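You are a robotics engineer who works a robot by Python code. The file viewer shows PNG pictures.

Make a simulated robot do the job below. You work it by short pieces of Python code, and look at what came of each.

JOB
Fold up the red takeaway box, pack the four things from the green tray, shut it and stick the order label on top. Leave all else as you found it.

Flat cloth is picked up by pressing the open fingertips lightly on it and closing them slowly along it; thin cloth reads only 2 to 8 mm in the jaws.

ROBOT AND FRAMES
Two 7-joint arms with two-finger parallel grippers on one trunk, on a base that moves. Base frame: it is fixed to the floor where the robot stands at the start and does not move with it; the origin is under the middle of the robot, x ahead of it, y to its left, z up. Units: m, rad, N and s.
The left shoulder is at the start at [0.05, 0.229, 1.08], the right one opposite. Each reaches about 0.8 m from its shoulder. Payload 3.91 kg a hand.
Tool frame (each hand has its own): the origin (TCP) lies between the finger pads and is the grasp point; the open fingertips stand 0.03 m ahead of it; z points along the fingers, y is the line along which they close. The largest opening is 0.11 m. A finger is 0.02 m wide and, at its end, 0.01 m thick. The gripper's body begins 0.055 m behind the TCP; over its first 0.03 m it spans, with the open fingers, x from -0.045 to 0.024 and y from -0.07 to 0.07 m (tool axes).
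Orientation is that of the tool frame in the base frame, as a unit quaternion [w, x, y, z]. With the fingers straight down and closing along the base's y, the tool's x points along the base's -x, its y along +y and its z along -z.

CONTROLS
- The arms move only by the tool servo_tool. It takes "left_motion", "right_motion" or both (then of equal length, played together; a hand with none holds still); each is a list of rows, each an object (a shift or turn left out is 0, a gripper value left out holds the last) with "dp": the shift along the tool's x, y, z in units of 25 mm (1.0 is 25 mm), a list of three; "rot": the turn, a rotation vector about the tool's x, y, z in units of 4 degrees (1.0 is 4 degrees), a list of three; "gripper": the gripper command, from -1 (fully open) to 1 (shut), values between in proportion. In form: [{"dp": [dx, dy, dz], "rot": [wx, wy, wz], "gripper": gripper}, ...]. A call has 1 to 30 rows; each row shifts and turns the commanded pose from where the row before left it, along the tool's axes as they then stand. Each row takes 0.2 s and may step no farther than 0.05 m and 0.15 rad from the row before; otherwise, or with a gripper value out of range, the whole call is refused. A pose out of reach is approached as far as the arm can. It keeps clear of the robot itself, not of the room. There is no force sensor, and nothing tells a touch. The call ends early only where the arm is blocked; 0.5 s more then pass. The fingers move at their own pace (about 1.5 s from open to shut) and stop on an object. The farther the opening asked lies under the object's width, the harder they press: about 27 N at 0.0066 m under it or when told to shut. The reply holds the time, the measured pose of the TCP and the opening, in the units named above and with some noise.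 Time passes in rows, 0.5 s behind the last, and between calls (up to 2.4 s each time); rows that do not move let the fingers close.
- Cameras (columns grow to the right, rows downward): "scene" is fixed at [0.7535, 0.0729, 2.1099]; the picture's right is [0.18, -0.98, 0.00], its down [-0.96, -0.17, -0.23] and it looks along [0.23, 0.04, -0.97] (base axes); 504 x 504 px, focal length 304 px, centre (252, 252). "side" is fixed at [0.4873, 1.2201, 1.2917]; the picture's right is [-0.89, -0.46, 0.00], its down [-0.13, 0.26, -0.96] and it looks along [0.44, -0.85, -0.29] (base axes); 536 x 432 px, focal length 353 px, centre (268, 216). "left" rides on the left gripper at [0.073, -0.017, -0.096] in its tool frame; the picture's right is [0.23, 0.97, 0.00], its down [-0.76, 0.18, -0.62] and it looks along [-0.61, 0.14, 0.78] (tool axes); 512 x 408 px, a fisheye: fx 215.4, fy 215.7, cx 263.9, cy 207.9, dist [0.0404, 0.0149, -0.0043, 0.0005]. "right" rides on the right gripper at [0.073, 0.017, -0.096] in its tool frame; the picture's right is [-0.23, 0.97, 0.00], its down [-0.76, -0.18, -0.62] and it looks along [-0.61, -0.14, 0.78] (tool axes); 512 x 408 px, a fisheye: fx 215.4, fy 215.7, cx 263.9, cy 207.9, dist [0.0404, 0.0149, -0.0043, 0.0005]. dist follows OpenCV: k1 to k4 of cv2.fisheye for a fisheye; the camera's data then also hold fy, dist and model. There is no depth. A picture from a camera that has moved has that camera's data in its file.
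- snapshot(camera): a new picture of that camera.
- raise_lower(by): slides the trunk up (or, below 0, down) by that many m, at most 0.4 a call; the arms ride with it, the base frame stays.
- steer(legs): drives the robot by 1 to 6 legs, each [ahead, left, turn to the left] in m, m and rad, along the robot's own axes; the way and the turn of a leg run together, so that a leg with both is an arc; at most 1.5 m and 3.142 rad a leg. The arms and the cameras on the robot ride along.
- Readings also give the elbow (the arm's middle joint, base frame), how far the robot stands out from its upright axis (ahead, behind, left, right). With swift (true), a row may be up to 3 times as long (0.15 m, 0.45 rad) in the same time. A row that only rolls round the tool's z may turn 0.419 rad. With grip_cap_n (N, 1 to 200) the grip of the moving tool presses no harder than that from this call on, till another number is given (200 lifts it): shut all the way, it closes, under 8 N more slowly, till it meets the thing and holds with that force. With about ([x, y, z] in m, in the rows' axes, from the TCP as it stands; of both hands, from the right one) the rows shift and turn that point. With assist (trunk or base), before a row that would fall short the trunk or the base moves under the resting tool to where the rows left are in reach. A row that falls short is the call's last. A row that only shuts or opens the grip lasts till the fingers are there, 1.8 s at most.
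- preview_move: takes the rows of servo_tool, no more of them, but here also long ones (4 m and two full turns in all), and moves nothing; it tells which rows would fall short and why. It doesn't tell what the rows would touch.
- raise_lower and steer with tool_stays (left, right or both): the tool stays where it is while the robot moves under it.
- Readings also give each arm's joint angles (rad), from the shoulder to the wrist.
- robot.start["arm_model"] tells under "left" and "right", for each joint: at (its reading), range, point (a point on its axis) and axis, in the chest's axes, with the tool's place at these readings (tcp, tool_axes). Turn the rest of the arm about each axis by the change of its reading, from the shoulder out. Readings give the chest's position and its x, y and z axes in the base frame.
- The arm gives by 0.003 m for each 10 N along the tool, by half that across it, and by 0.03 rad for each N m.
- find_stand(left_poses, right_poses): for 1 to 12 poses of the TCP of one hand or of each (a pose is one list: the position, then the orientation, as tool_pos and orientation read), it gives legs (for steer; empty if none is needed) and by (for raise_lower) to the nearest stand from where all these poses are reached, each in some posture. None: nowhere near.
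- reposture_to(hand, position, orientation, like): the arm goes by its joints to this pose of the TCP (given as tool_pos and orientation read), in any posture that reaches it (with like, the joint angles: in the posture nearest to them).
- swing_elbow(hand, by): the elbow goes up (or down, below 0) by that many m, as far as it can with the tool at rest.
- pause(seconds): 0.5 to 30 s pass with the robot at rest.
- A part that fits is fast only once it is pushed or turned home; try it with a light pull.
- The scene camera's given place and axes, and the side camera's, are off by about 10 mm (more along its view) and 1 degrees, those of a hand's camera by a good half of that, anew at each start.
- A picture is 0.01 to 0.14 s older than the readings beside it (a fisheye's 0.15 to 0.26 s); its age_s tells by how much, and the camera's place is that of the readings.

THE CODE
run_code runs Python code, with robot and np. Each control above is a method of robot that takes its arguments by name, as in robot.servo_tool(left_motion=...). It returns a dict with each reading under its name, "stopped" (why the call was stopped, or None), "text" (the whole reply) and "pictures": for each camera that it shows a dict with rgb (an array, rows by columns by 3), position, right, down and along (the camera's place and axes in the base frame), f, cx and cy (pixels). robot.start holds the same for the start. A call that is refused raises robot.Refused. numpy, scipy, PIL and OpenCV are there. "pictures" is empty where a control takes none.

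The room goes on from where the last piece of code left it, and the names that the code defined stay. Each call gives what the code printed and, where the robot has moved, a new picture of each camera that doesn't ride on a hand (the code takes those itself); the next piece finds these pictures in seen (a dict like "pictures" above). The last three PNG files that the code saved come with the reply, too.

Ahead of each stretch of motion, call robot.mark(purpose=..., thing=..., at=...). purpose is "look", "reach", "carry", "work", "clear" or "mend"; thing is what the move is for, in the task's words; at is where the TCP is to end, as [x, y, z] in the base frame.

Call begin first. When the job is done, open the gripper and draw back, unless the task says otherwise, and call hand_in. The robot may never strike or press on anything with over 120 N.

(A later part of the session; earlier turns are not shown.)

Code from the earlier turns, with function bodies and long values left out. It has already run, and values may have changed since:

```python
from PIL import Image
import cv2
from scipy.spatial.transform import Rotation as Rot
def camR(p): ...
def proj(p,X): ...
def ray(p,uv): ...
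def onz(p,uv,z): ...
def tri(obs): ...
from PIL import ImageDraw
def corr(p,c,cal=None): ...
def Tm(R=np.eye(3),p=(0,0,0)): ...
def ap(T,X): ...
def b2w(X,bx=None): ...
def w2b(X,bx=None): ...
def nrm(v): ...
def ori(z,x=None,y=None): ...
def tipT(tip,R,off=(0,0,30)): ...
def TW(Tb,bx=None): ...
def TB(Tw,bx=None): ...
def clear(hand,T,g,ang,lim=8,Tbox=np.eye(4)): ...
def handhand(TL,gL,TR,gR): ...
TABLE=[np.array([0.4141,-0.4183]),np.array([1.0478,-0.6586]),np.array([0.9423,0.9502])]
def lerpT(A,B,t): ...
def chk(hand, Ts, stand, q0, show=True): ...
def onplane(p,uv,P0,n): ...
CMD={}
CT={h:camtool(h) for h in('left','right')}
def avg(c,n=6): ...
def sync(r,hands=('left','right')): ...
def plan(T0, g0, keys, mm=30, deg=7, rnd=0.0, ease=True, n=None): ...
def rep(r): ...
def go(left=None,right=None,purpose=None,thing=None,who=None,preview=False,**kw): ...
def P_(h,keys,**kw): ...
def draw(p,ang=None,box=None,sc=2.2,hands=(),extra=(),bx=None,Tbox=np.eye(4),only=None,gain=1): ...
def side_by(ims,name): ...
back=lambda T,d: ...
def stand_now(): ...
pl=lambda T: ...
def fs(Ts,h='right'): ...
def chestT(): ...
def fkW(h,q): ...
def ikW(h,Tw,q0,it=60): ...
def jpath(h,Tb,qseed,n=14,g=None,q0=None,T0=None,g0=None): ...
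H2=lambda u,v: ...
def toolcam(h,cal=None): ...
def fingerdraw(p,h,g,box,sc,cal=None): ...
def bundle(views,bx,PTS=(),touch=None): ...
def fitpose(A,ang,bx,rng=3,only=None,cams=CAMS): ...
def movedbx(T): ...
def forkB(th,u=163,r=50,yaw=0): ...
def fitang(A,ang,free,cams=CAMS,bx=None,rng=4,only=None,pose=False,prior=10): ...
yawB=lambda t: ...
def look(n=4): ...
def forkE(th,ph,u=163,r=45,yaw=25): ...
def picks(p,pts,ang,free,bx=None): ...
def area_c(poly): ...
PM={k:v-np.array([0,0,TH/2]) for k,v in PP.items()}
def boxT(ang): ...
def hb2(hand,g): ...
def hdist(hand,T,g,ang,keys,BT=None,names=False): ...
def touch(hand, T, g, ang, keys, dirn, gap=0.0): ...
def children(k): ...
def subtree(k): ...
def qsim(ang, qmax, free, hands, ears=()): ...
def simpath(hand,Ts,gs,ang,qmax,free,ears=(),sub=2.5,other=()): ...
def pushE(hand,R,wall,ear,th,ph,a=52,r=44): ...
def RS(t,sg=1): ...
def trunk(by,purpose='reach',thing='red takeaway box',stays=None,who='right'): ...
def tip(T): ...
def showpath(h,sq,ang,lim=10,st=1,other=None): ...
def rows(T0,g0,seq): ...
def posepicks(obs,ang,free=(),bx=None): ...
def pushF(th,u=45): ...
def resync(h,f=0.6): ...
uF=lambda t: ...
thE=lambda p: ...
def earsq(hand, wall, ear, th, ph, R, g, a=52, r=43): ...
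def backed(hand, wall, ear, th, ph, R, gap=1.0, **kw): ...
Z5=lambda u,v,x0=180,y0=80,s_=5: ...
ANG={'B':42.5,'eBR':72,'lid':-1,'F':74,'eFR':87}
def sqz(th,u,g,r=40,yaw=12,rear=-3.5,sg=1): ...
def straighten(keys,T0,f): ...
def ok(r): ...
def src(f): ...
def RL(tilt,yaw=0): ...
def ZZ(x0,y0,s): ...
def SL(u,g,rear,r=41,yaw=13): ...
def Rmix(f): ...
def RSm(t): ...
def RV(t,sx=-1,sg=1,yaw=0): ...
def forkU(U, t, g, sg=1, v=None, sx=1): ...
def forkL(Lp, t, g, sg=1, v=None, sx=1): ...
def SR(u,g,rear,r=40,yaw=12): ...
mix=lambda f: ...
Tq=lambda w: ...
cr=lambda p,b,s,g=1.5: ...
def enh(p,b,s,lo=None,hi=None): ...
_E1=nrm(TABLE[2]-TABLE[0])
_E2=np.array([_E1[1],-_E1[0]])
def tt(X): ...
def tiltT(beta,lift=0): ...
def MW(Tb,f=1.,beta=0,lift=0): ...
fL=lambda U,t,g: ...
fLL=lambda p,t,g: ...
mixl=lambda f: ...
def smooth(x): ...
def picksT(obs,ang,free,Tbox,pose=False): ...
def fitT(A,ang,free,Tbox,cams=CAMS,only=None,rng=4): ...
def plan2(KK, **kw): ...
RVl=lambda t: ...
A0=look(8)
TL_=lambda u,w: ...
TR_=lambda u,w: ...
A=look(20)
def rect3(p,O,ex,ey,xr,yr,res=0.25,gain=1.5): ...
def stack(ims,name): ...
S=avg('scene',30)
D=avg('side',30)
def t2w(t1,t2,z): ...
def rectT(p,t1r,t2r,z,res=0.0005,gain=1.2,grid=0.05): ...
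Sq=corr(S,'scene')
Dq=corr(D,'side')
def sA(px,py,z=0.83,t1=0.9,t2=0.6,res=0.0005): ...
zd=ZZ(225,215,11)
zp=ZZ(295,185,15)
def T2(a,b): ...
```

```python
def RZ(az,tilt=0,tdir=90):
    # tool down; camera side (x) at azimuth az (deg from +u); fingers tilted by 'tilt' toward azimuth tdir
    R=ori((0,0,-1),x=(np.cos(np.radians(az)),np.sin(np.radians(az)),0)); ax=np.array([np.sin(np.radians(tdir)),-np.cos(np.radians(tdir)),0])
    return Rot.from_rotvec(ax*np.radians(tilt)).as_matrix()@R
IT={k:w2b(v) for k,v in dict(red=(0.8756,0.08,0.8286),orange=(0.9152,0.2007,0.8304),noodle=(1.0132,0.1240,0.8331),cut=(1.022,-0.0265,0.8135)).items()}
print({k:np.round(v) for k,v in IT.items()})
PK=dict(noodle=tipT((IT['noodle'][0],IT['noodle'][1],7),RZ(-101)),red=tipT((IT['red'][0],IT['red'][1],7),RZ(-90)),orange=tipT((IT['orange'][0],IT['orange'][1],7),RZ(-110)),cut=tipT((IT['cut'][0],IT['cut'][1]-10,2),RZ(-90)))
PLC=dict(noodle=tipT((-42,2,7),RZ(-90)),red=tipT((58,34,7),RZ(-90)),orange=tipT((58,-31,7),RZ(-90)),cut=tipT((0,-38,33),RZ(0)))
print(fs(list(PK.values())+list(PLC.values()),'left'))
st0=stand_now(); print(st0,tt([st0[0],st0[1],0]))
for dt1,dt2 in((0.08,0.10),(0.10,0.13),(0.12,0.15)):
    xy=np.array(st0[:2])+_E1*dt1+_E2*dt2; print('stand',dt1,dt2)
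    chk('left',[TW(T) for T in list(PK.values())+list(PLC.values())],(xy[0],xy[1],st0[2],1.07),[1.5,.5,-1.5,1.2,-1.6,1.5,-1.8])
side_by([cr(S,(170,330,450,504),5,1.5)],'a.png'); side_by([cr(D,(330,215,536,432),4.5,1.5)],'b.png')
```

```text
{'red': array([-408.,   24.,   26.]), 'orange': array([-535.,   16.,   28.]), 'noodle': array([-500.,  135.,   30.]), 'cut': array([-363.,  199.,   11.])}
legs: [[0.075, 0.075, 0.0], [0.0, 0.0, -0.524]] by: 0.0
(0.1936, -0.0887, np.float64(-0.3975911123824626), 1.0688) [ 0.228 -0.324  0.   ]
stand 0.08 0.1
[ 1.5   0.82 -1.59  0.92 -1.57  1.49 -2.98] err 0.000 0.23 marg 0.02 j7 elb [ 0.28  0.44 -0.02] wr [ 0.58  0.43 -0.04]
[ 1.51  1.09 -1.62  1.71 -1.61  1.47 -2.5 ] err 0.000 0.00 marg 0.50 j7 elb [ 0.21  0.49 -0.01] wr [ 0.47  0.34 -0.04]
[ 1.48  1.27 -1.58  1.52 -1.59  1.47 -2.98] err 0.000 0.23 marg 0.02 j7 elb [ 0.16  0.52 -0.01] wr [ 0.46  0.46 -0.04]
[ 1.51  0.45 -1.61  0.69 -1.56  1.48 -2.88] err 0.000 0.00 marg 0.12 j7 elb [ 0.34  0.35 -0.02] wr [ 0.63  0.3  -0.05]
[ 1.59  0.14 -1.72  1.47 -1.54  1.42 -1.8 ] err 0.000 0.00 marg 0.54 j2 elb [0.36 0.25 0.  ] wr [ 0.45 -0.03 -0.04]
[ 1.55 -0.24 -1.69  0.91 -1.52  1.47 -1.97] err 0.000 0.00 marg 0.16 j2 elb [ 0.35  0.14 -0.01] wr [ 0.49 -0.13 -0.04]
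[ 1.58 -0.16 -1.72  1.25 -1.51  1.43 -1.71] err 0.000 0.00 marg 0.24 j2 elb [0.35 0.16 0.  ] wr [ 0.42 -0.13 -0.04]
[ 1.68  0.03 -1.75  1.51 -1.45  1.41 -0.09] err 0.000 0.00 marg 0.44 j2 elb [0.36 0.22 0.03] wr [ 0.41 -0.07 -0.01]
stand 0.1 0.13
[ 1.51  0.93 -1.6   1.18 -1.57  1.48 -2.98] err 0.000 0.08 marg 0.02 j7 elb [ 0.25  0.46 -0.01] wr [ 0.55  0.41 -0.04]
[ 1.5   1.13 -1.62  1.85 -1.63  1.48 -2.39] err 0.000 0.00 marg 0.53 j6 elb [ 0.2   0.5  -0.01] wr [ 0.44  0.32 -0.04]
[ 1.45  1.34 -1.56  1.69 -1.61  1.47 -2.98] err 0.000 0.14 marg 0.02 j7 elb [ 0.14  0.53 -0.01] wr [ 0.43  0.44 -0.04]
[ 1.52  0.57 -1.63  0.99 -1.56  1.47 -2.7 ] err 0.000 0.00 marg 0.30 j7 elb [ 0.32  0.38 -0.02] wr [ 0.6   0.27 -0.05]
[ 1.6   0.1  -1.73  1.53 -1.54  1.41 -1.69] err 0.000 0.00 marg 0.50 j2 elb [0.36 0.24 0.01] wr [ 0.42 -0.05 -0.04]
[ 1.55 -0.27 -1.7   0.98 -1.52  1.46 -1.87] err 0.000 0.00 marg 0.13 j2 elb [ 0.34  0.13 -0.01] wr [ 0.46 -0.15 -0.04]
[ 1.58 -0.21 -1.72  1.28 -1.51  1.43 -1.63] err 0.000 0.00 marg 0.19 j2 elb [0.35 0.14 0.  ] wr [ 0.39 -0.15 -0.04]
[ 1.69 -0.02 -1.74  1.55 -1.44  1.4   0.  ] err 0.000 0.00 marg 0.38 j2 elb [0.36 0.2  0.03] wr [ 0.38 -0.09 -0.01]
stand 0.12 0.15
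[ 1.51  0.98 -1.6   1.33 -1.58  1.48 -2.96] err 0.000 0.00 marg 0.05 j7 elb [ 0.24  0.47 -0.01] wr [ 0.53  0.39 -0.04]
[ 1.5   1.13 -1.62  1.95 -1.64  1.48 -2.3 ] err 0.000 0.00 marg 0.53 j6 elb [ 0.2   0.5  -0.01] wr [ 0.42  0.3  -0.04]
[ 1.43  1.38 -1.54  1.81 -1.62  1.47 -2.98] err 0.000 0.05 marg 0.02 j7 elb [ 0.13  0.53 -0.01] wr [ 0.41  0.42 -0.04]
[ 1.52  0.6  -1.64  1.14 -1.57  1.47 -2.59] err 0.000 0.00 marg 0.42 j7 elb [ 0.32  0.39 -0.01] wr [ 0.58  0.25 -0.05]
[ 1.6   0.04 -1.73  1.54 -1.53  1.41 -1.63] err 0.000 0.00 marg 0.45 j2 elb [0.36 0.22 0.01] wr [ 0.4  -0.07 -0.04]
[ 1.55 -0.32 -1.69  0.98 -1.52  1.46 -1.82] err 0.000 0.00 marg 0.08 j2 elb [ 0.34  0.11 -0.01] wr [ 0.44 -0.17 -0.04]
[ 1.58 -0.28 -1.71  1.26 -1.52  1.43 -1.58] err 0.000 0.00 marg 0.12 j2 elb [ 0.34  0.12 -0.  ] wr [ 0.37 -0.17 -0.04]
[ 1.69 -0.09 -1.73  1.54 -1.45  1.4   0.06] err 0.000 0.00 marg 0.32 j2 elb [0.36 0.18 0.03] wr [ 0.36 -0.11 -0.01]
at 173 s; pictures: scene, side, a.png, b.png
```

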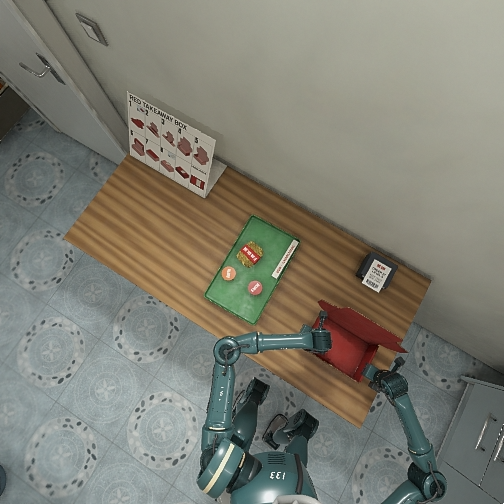

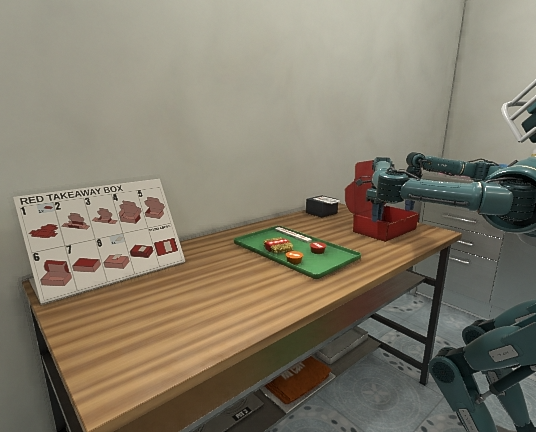

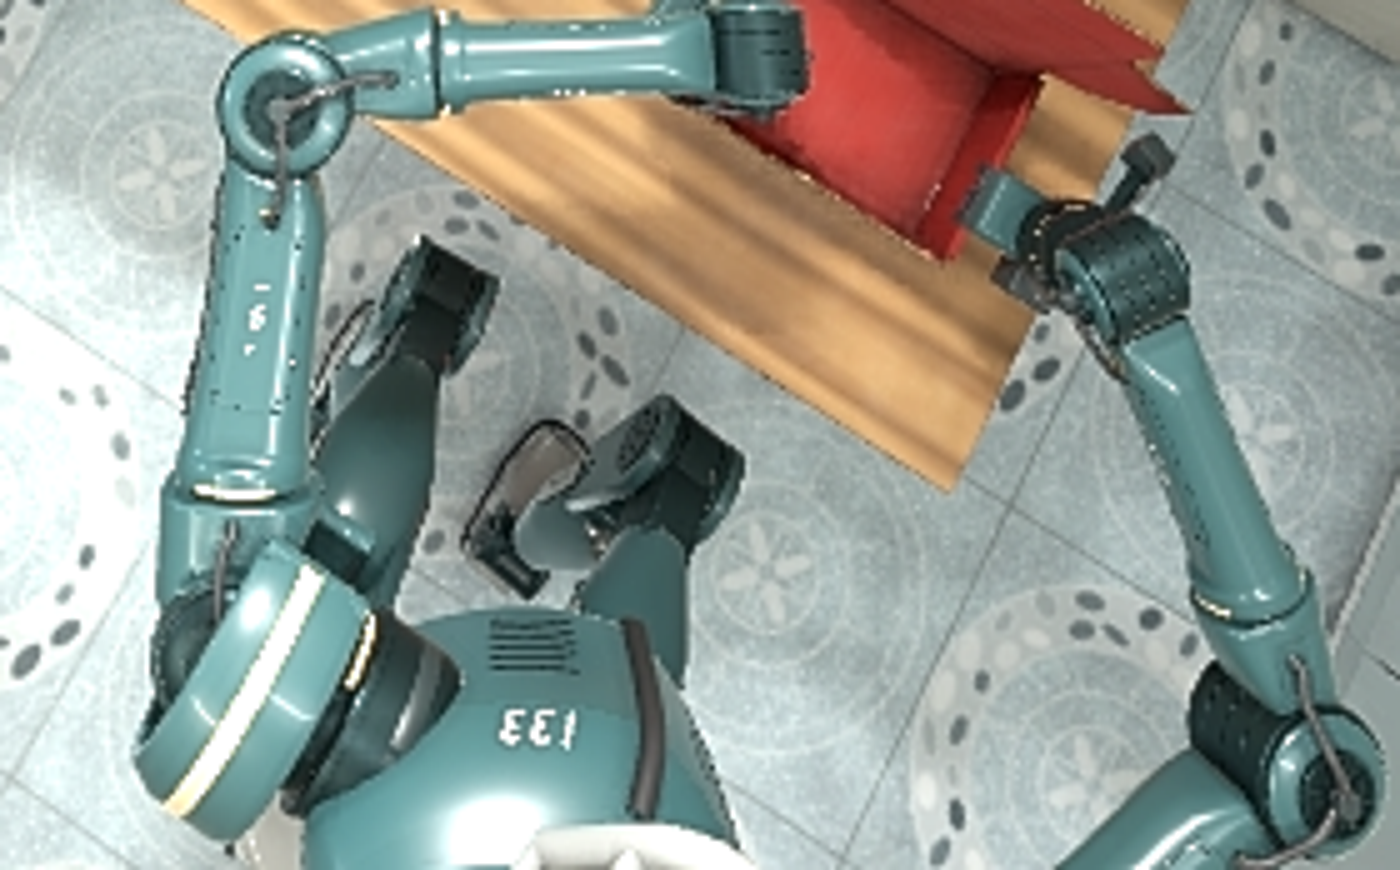

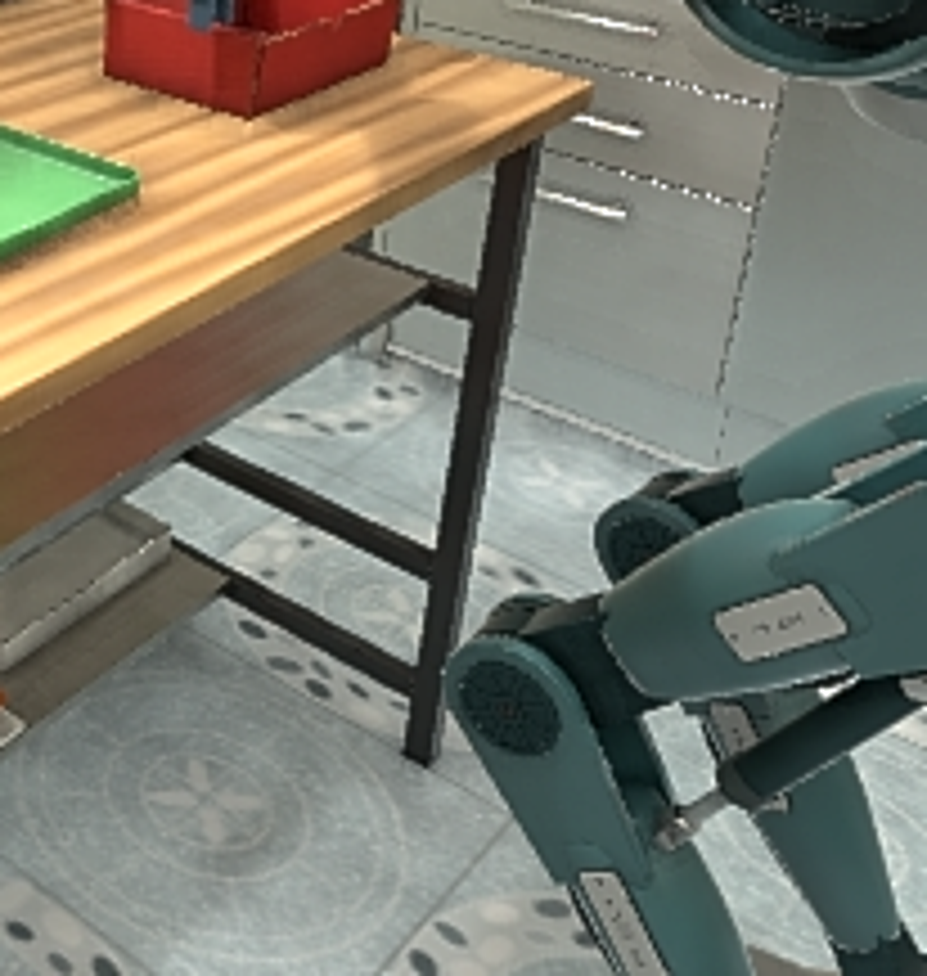

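```python
zs=ZZ(170,330,5); zk=ZZ(330,215,4.5)
for n,a,b in [('Lknee hub',zs(405,280),zk(510,700)),('Rknee hub',zs(645,445),zk(648,545))]:
    X,e=T2(a,b); print(n,np.round(X,3),tt(X),e)
for n,a,z in [('Lknee front',zs(470,255),0.45),('Rknee front',zs(715,425),0.45),('Rknee right',zs(745,470),0.45),('Rfoot',zs(550,420),0.03)]:
    print(n,tt(np.ravel(onz(Sq,a,z))))
# shelves: points on the plane of the right legs
P0=t2w(0.035,0,0); n_=np.r_[_E1,0]
for n,b in [('top shelf front',zk(425,290)),('low shelf front',zk(225,580)),('mid rail',zk(190,452)),('leg foot',zk(420,760))]:
    print(n,tt(np.ravel(onplane(Dq,b,P0,n_))))
```

```text
Lknee hub [0.415 0.017 0.424] [ 0.407 -0.156  0.424] [ 0.  -0.1  0.1  0. ]
Rknee hub [ 0.31  -0.246  0.432] [ 0.123 -0.159  0.432] [ 0.  -0.9  1.2  0. ]
Lknee front [ 0.365 -0.097  0.45 ]
Rknee front [ 0.075 -0.108  0.45 ]
Rknee right [ 0.03  -0.128  0.45 ]
Rfoot [ 0.127 -0.272  0.03 ]
top shelf front [0.035 0.108 0.55 ]
low shelf front [0.035 0.287 0.1  ]
mid rail [0.035 0.35  0.243]
leg foot [0.035 0.037 0.011]
at 173 s; pictures: none, as the robot has not moved
```

```python
LEG=[0.103,0.063,0.0]; hd=st0[2]; dW=np.array([np.cos(hd)*LEG[0]-np.sin(hd)*LEG[1],np.sin(hd)*LEG[0]+np.cos(hd)*LEG[1],0]); dB=w2b(b2w((0,0,0))+dW); print(np.round(dB))
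def RSide(sg,tilt=10,yaw=0):
    R=ori((-sg*np.cos(np.radians(tilt)),0,-np.sin(np.radians(tilt))),x=(0,0,1)); return Rot.from_euler('z',-sg*yaw,degrees=True).as_matrix()@R
preL=tipT(np.array([IT['red'][0],IT['red'][1],85])-dB,RZ(0)); preR=tipT(np.array([265,40,160])-dB,RSide(1,15,15))
mL=lambda f:lerpT(Tm(RVl(90)),Tm(preL[:3,:3]),f)[:3,:3]; mR=lambda f:lerpT(Tm(RV(90,1)),Tm(preR[:3,:3]),f)[:3,:3]
sL=P_('left',[(tipT((-132,-34,100),mL(0.03)),24,0.8),(tipT((-190,-55,108),mL(0.3)),45),(preL,80)],mm=30,deg=7.8,rnd=0.8)
sR=P_('right',[(tipT((132,-34,100),mR(0.02)),20,0.8),(tipT((200,-55,125),mR(0.3)),20),(preR,14)],mm=30,deg=7.8,rnd=0.8)
print(len(sL),len(sR))
showpath('left',sL,ANG,lim=25); showpath('right',sR,ANG,lim=25)
r=go(left=sL,right=sR,preview=True)
```

```text
[-61. 104.   0.]
15 16
[-128.  -31.   78.] 21 {'eFL': 'f+:11', 'oL': 'f+:6', 'sL': 'f+:7', 'iL': 'f+:6'} tab 79.3 
[-134.  -34.   93.] 24 {'oL': 'f+:21', 'sL': 'f+:23', 'iL': 'f+:21'} tab 94.5 
[-146.  -39.  102.] 29 {} tab 103.4 
[-164.  -45.  104.] 35 {} tab 105.9 
[-181.  -52.  106.] 42 {} tab 108.0 
[-199.  -56.  106.] 47 {} tab 107.9 
[-217.  -59.  104.] 51 {} tab 105.6 
[-235.  -62.  101.] 55 {} tab 102.9 
[-253.  -65.   99.] 59 {} tab 100.3 
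[-271.  -68.   96.] 63 {} tab 97.6 
[-289.  -71.   93.] 67 {} tab 95.0 
[-307.  -74.   91.] 71 {} tab 92.3 
[-325.  -77.   88.] 75 {} tab 89.7 
[-340.  -79.   86.] 78 {} tab 87.6 
[-347.  -81.   85.] 80 {} tab 86.5 
[128. -31.  78.] 20 {'eFR': 'f-:11', 'oR': 'f-:7', 'sR': 'f-:8', 'iR': 'f-:7'} tab 79.6 
[134. -34.  95.] 20 {'oR': 'f-:23', 'sR': 'f-:24', 'iR': 'f-:23'} tab 95.2 
[149. -39. 106.] 20 {} tab 104.7 
[167. -44. 112.] 20 {} tab 109.4 
[185. -50. 119.] 20 {} tab 114.5 
[201. -54. 125.] 20 {} tab 118.7 
[215. -54. 129.] 19 {} tab 121.7 
[228. -54. 132.] 19 {} tab 125.7 
[241. -55. 135.] 18 {} tab 131.2 
[254. -55. 139.] 17 {} tab 137.7 
[268. -56. 143.] 17 {} tab 144.8 
[281. -58. 147.] 16 {} tab 152.1 
[295. -59. 151.] 15 {} tab 160.3 
[309. -61. 155.] 15 {} tab 169.6 
[320. -63. 158.] 14 {} tab 177.6 
[326. -64. 160.] 14 {} tab 181.8 
16 rows; every row is in reach
at 173 s; pictures: scene, side
```

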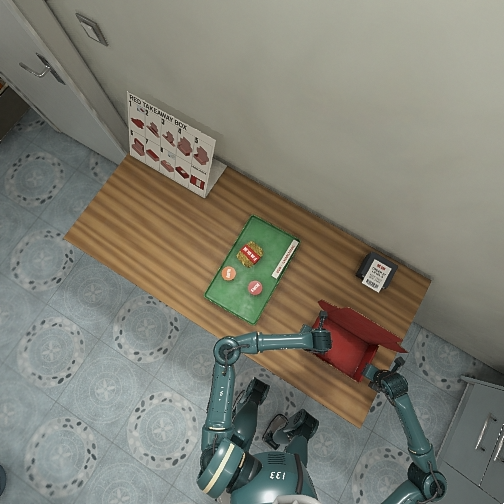

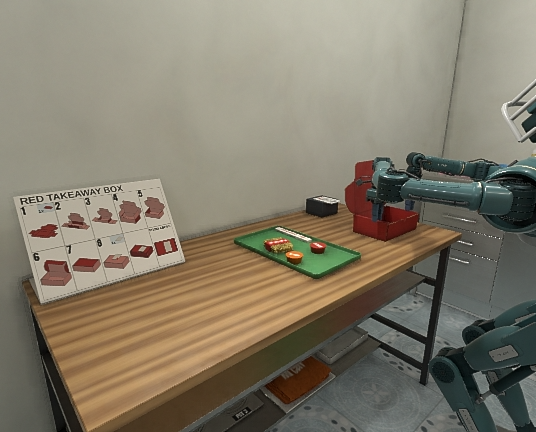

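```python
sL[0]=(TL_(126.5,80),20.); sR[0]=(TR_(126.5,80),20.)
r=go(left=sL,right=sR,purpose='reach',thing='red sauce cup',who='left')
A1=look(6)
robot.mark(purpose='reach',thing='red sauce cup',at=np.round(CMD['left'][:3,3]+dW,4).tolist())
r=robot.steer(legs=[LEG]); print(r['stopped'],r['robot x, y, heading']); sync(r); rep(r)
A=look(6)
side_by([cr(A['left'],(0,0,512,408),1.8,1.1),draw(A['right'],ANG,None,1.8)],'b.png')
side_by([draw(A['scene'],ANG,(290,285,420,395),6),cr(A['scene'],(290,285,420,395),6,1.3)],'a.png')
```

```text
t=176.6 stopped: None chest [0.1958, -0.0897, 1.069]
left tcpB [-347.1  -82.8  112.9] err [ 0.1 -2.2 -2.1] 0.4deg open 80.1 [ 1.59  1.14 -1.48  1.72 -1.55  1.68 -0.96]
right tcpB [354.  -72.2 167.3] err [ 0.2 -0.4 -0.5] 0.3deg open 14.0 [ 0.81  1.26 -0.74  1.41 -0.51  1.3  -1.43]
None [0.3159, -0.0682, -0.396]
t=178.1 stopped: None chest [0.3135, -0.0701, 1.0696]
left tcpB [-408.    22.6  112. ] err [0. 0. 0.] 0.0deg open 80.1 [ 1.59  1.14 -1.48  1.71 -1.55  1.68 -0.96]
right tcpB [294.   32.2 166.2] err [0. 0. 0.] 0.0deg open 14.0 [ 0.81  1.26 -0.74  1.41 -0.51  1.3  -1.43]
at 178 s; pictures: scene, side, b.png, a.png
```

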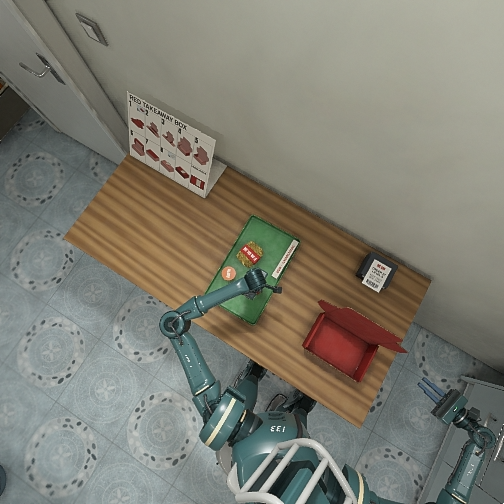

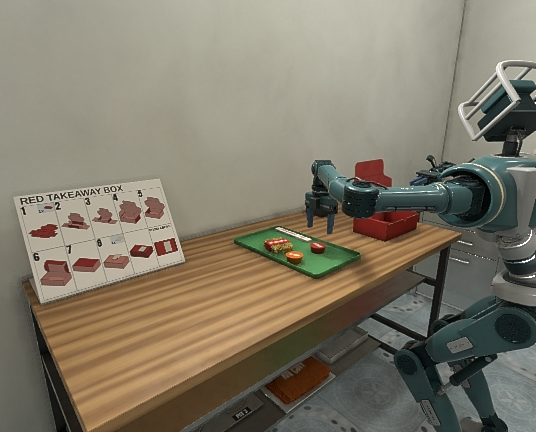

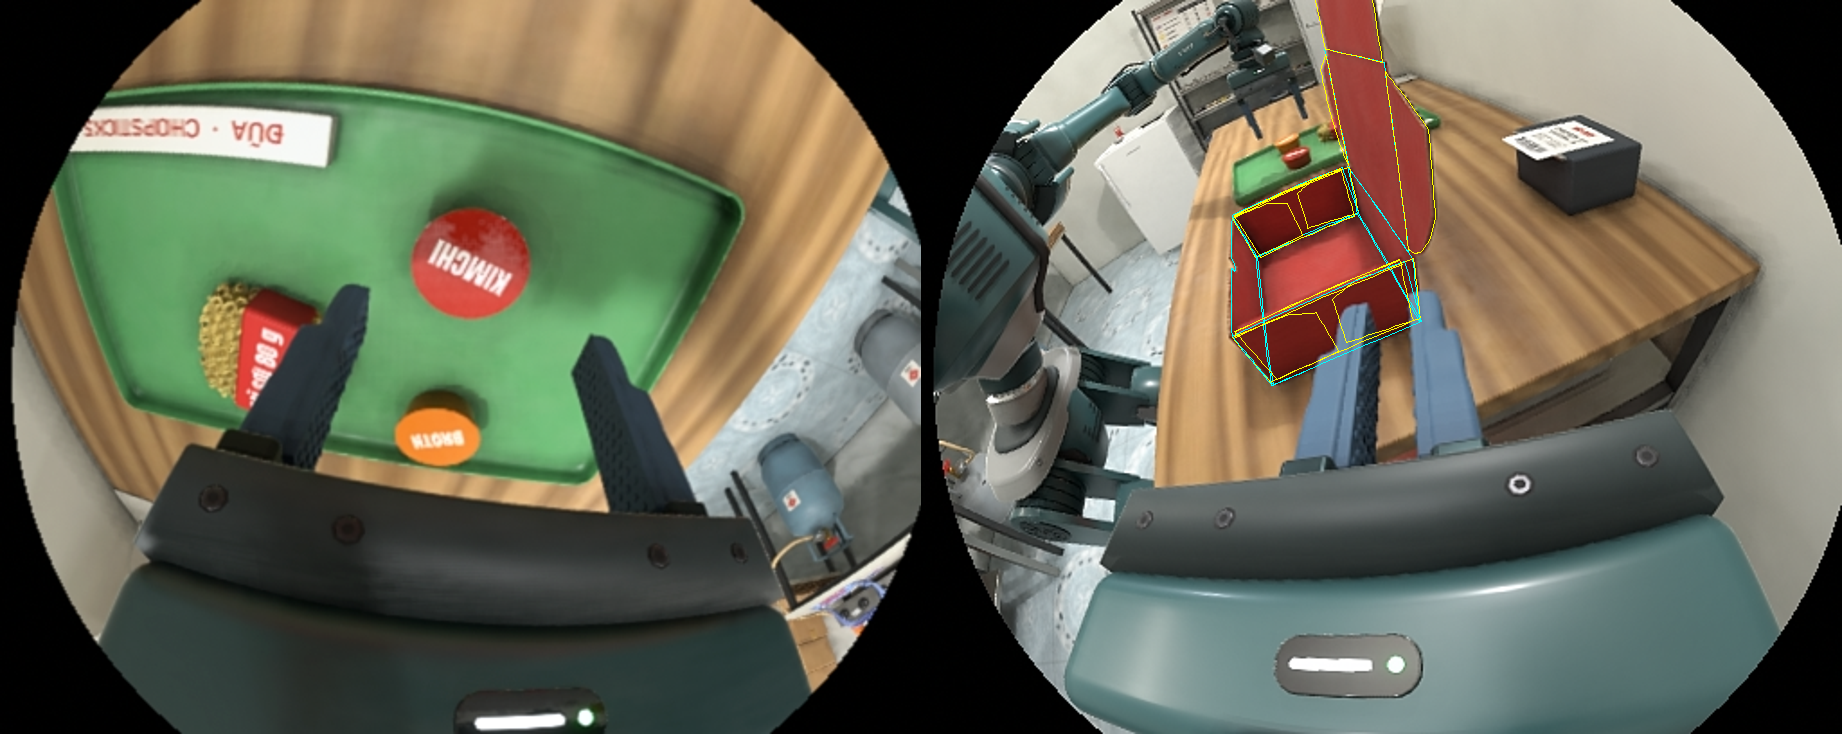

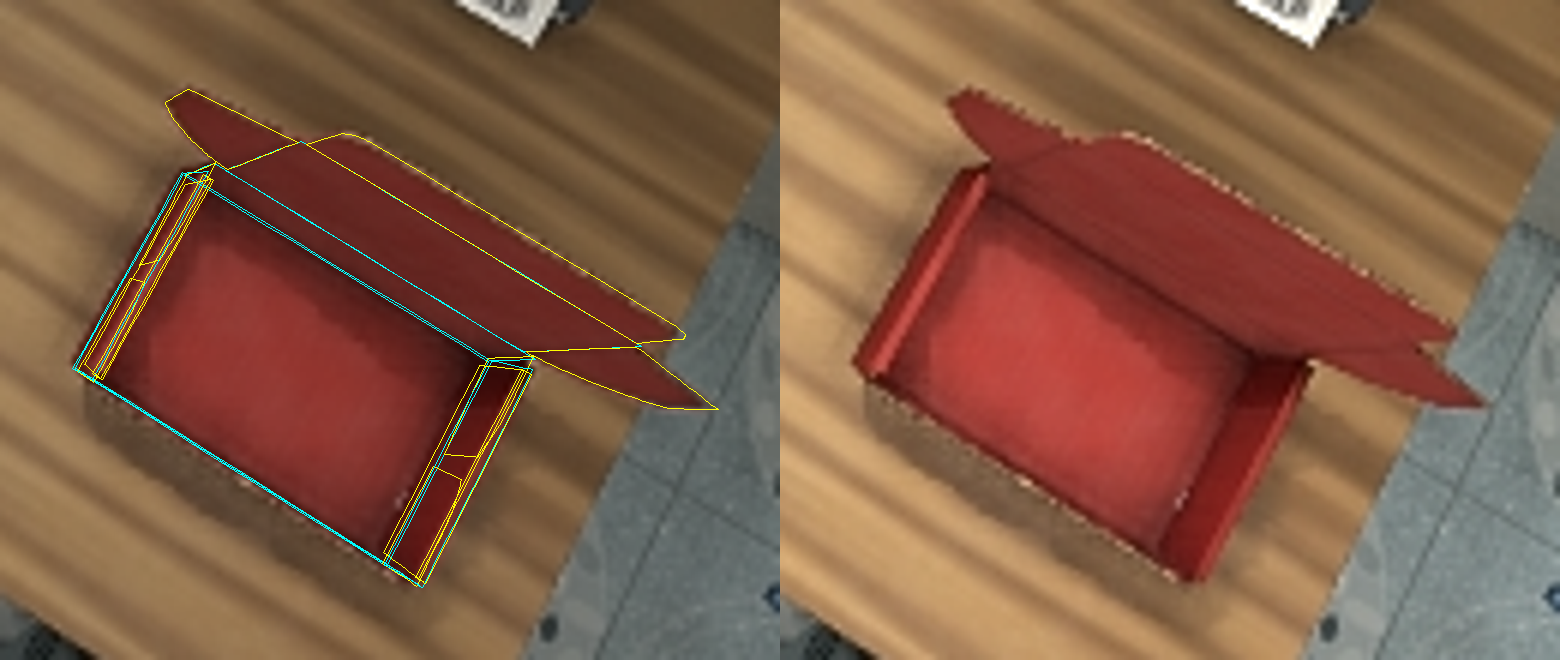

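```python
def rectB(p,ur,vr,w,res=0.3,gain=1.1,grid=20):
    im=rect3(p,(0,0,w),(1,0,0),(0,1,0),ur,vr,res,gain); d=ImageDraw.Draw(im)
    for x in np.arange(np.ceil(ur[0]/grid)*grid,ur[1],grid):
        for y in np.arange(np.ceil(vr[0]/grid)*grid,vr[1],grid):
            px,py=(x-ur[0])/res,(vr[1]-y)/res; d.line([(px-3,py),(px+3,py)],fill=(0,255,255)); d.line([(px,py-3),(px,py+3)],fill=(0,255,255))
        d.text(((x-ur[0])/res+2,2),'%d'%x,fill=(255,255,0))
    for y in np.arange(np.ceil(vr[0]/grid)*grid,vr[1],grid): d.text((2,(vr[1]-y)/res),'%d'%y,fill=(255,255,0))
    return im
side_by([rectB(A['left'],(-590,-320),(-40,200),26.5),rectB(A['left'],(-420,-310),(70,310),11)],'a.png')
side_by([rectB(A1['left'],(-590,-320),(-40,200),26.5),rectB(A1['left'],(-420,-310),(70,310),11)],'b.png')
print(np.round(w2b(corr(A['left'],'left')['position'])),np.round(w2b(corr(A1['left'],'left')['position'])))
```

```text
[-335.   42.  203.] [-275.  -62.  202.]
at 178 s; pictures: a.png, b.png
```

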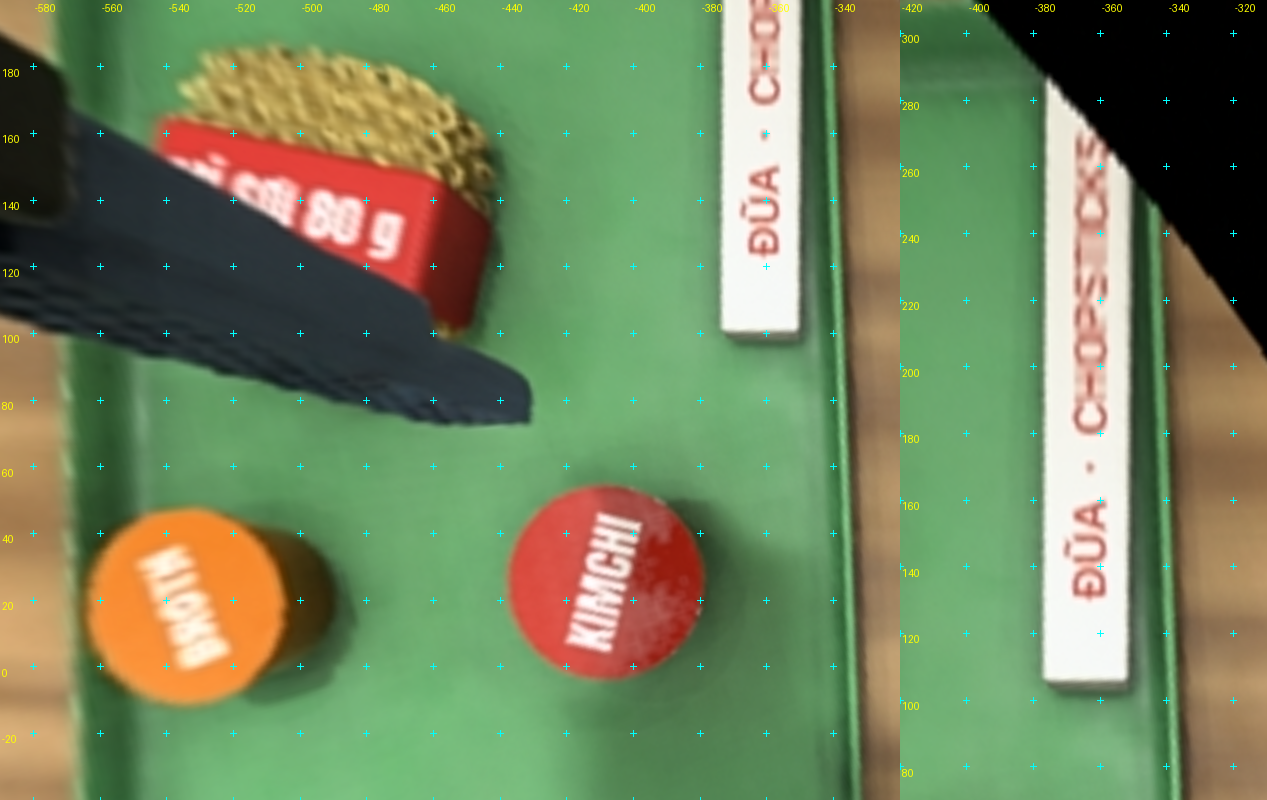

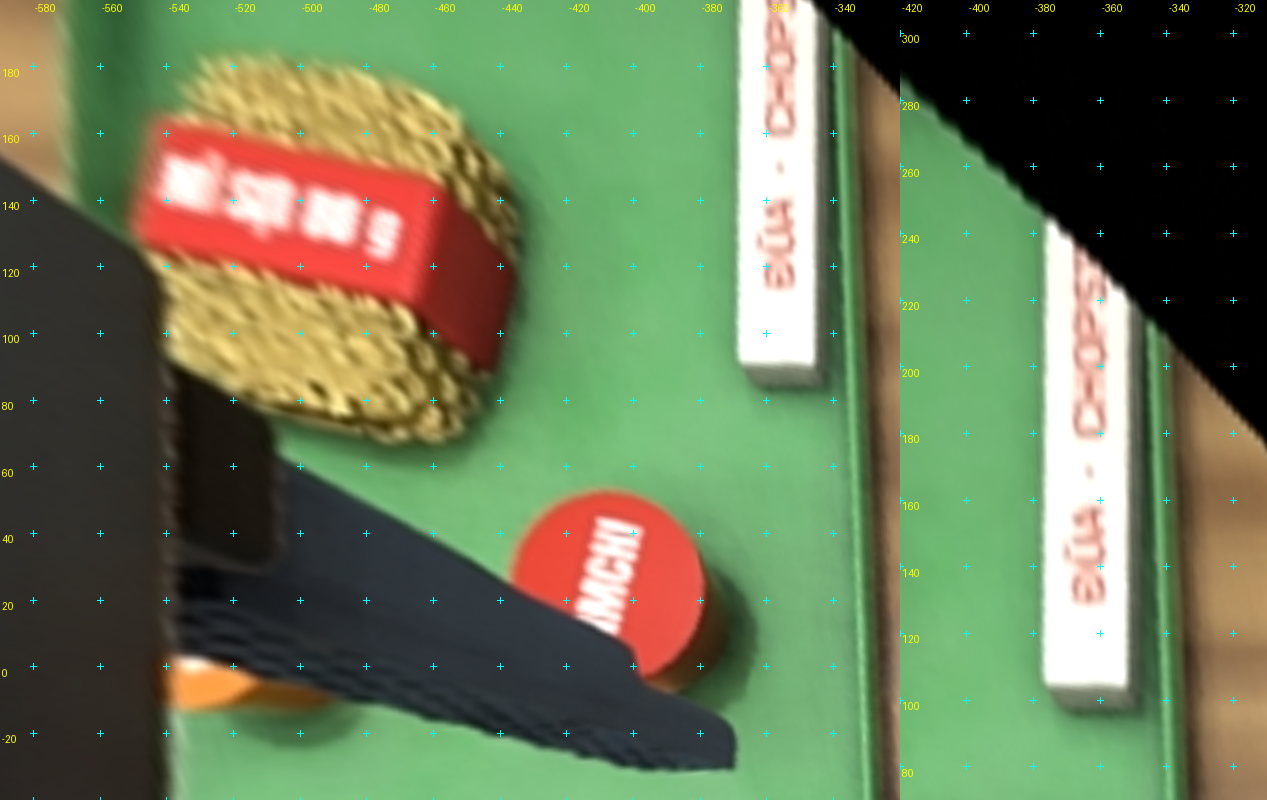

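```python
IT['red']=np.array([-408.2,25.0,26.5]); IT['orange']=np.array([-534.7,17.5,26.5]); IT['noodle']=np.array([-500,134.5,30])
PKr=tipT((IT['red'][0],IT['red'][1],7),RZ(0))
s1=P_('left',[(PKr,70)],mm=24); s1=[(T,80. if i<2 else 70.) for i,(T,g) in enumerate(s1)]
KC=[(tipT((-402,18,62),RZ(-3)),0),(tipT((-260,-20,118),RZ(-35)),0),(tipT((-60,-12,122),RZ(-72)),0),(tipT((52,26,108),RZ(-90)),0),(tipT((58,34,55),RZ(-90)),0,0.8),(tipT((58,34,7),RZ(-90)),0,0.55)]
s2=plan(s1[-1][0],0,[(TW(k[0]),)+k[1:] for k in KC],mm=34,deg=7.8,rnd=1.0)
def cupclear(T):
    X=tip(T); BT=boxT(ANG); th=np.linspace(0,2*np.pi,24); C=np.vstack([np.c_[X[0]+r_*np.cos(th),X[1]+r_*np.sin(th),np.full(24,X[2]+z_)] for r_,z_ in((25,-7),(29,20))])
    from scipy.spatial import cKDTree
    return round(cKDTree(np.vstack([ap(BT[k],PM[k]) for k in PM if k!='base'])).query(C)[0].min())
for T,g in s2: Tb=TB(T); print(np.round(tip(Tb)),clear('left',Tb,58,ANG,25),'cup',cupclear(Tb),'hh',handhand(Tb,58,TB(CMD['right']),14))
r=go(left=s1+s2,preview=True)
```

```text
[-407.   23.   22.] {} cup 233 hh 573
[-400.   19.   47.] {} cup 219 hh 566
[-381.   13.   68.] {} cup 198 hh 545
[-353.    5.   82.] {} cup 173 hh 515
[-322.   -3.   93.] {} cup 149 hh 486
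[-292.  -11.  105.] {} cup 128 hh 460
[-261.  -17.  114.] {} cup 111 hh 435
[-228.  -19.  119.] {} cup 92 hh 410
[-195.  -17.  119.] {} cup 64 hh 383
[-161.  -16.  120.] {} cup 44 hh 354
[-128.  -15.  121.] {} cup 42 hh 319
[-95. -13. 121.] {} cup 43 hh 286
[-62.  -9. 121.] {} cup 50 hh 254
[-29.  -2. 118.] {} cup 65 hh 222
[  2.   9. 114.] {} cup 54 hh 191
[ 31.  19. 109.] {} cup 43 hh 162
[50. 27. 94.] {} cup 34 hh 142
[56. 31. 71.] {'lid': 'mot:18', 'eBR': 'f-:22', 'oR': 'f-:24', 'sR': 'f-:19', 'iR': 'f-:20'} cup 27 hh 135
[58. 33. 49.] {'lid': 'mot:14', 'eBR': 'F-:15', 'oR': 'F-:17', 'sR': 'F-:12', 'iR': 'F-:13'} cup 23 hh 133
[58. 34. 29.] {'lid': 'mot:11', 'eBR': 'F-:14', 'oR': 'F-:16', 'sR': 'F-:11', 'iR': 'F-:12'} cup 20 hh 133
[58. 34. 14.] {'base': 'f+:14', 'lid': 'mot:9', 'eBR': 'F-:14', 'oR': 'F-:16', 'sR': 'F-:11', 'iR': 'F-:12'} cup 18 hh 134
[58. 34.  7.] {'base': 'f+:7', 'lid': 'mot:9', 'eBR': 'c-:11', 'oR': 'c-:13', 'sR': 'c-:8', 'iR': 'c-:8'} cup 17 hh 136
27 rows; every row is in reach
at 178 s; pictures: scene, side
```

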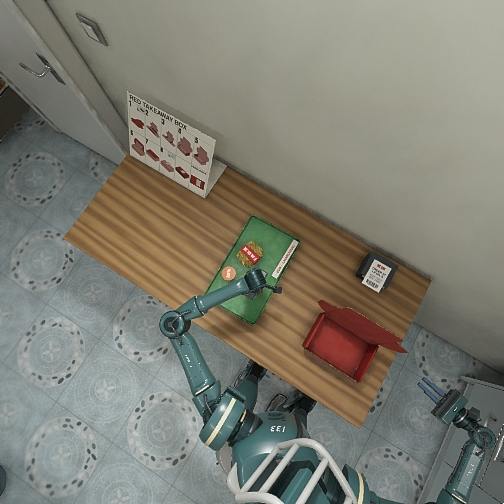

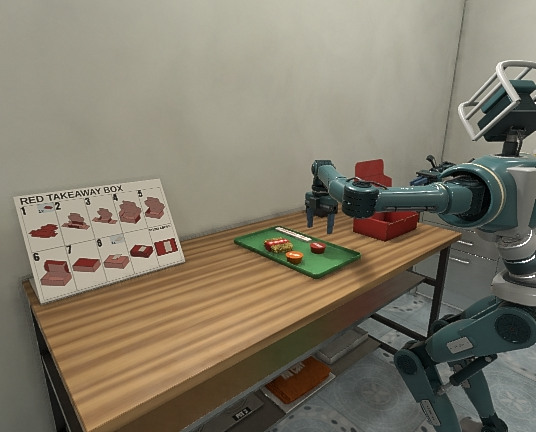

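```python
def grip(h,cap):
    r=go(**{h:[(CMD[h],0.)]},grip_cap_n=cap); return r[h+'_opening']*1000
r=go(left=s1,purpose='reach',thing='kimchi cup',grip_cap_n=200)
o=grip('left',12); P1=avg('left',3)
if 52<o<61:
    KC=[(tipT((-402,18,62),RZ(-3)),0),(tipT((-260,-20,116),RZ(-35)),0),(tipT((-60,-12,118),RZ(-72)),0),(tipT((49,25,106),RZ(-90)),0),(tipT((55,33,55),RZ(-90)),0,0.8),(tipT((55,33,7),RZ(-90)),0,0.55)]
    r=go(left=P_('left',KC,mm=34,deg=7.8,rnd=1.0),purpose='carry',thing='kimchi cup')
A=look(8)
side_by([cr(P1,(0,0,512,408),1.8,1.1),cr(A['left'],(0,0,512,408),1.8,1.3)],'b.png')
```

```text
t=179.4 stopped: None chest [0.3139, -0.0701, 1.0697]
left tcpB [-407.1   22.9   38.5] err [ 1.1 -2.1  1.5] 0.1deg open 70.3 [ 1.44  1.14 -1.52  1.71 -1.63  1.51 -0.97]
right tcpB [293.7  32.7 166.1] err [-0.3  0.4 -0.1] 0.0deg open 14.0 [ 0.81  1.26 -0.74  1.41 -0.51  1.3  -1.43]
t=180.6 stopped: None chest [0.3139, -0.07, 1.0697]
left tcpB [-407.2   22.8   38.6] err [ 1.  -2.2  1.6] 0.1deg open 57.3 [ 1.44  1.14 -1.52  1.71 -1.63  1.51 -0.97]
right tcpB [293.7  32.7 166.2] err [-0.3  0.4  0. ] 0.0deg open 14.0 [ 0.81  1.26 -0.74  1.41 -0.51  1.3  -1.43]
t=185.4 stopped: None chest [0.3128, -0.0704, 1.071]
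left tcpB [55.5 32.6 38.4] err [ 0.5 -0.4  1.4] 0.2deg open 57.3 [ 1.48 -0.14 -1.58  1.06 -1.64  1.53 -1.92]
right tcpB [293.7  32.6 166.1] err [-0.2  0.3 -0.1] 0.0deg open 14.0 [ 0.81  1.26 -0.74  1.41 -0.51  1.3  -1.44]
at 185 s; pictures: scene, side, b.png
```

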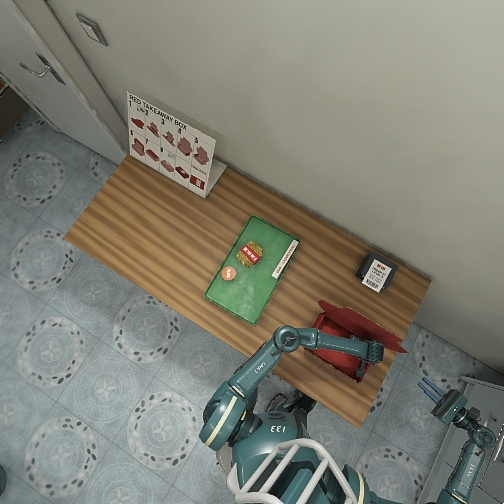

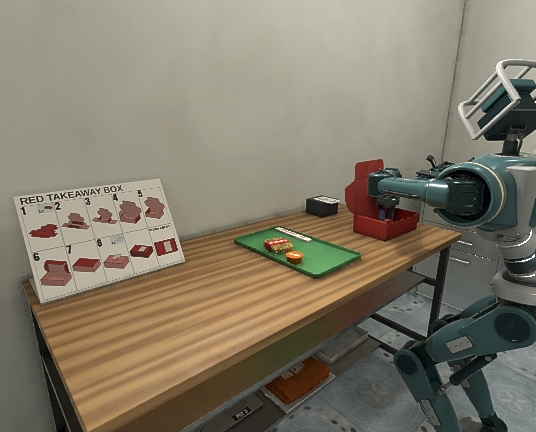

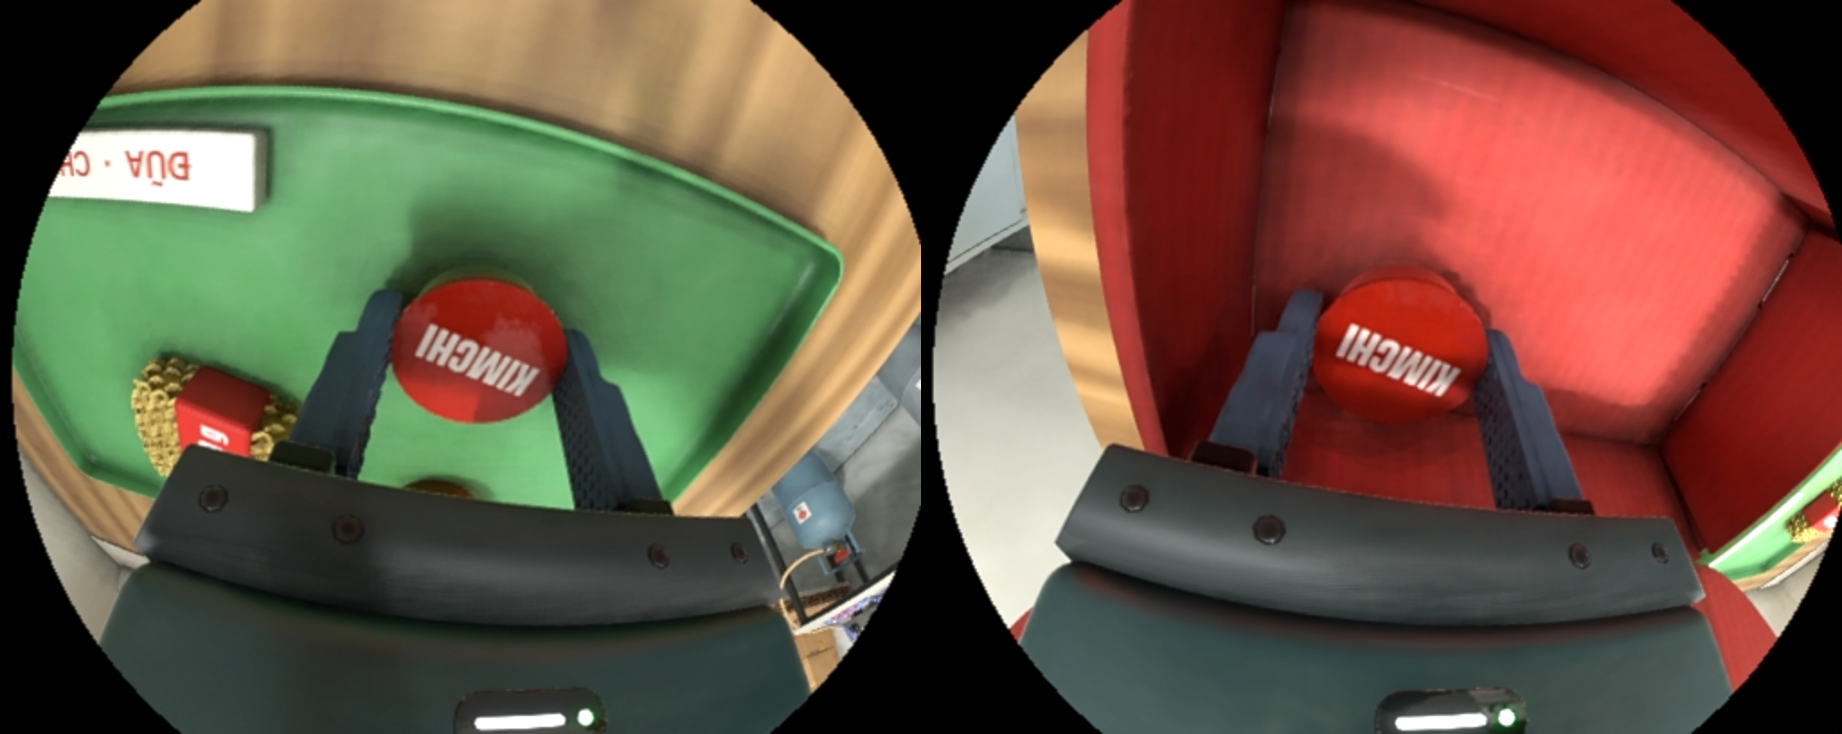

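```python
Lp=avg('left',30); print(np.round(w2b(corr(Lp,'left')['position'])))
stack([rect3(Lp,(-113.6,0,0),(0,1,0),(0,0,1),(-85,85),(-10,14),0.11,1.7),rect3(Lp,(113.6,0,0),(0,1,0),(0,0,1),(-85,85),(-14,14),0.11,1.9),rect3(Lp,(-113.6,0,0),(0,1,0),(0,0,1),(-85,85),(55,90),0.11,1.5)],'a.png')
side_by([enh(Lp,(430,115,505,235),8),enh(Lp,(165,20,225,200),5.3)],'b.png')
```

```text
[ 75. -41. 127.]
at 185 s; pictures: a.png, b.png
```

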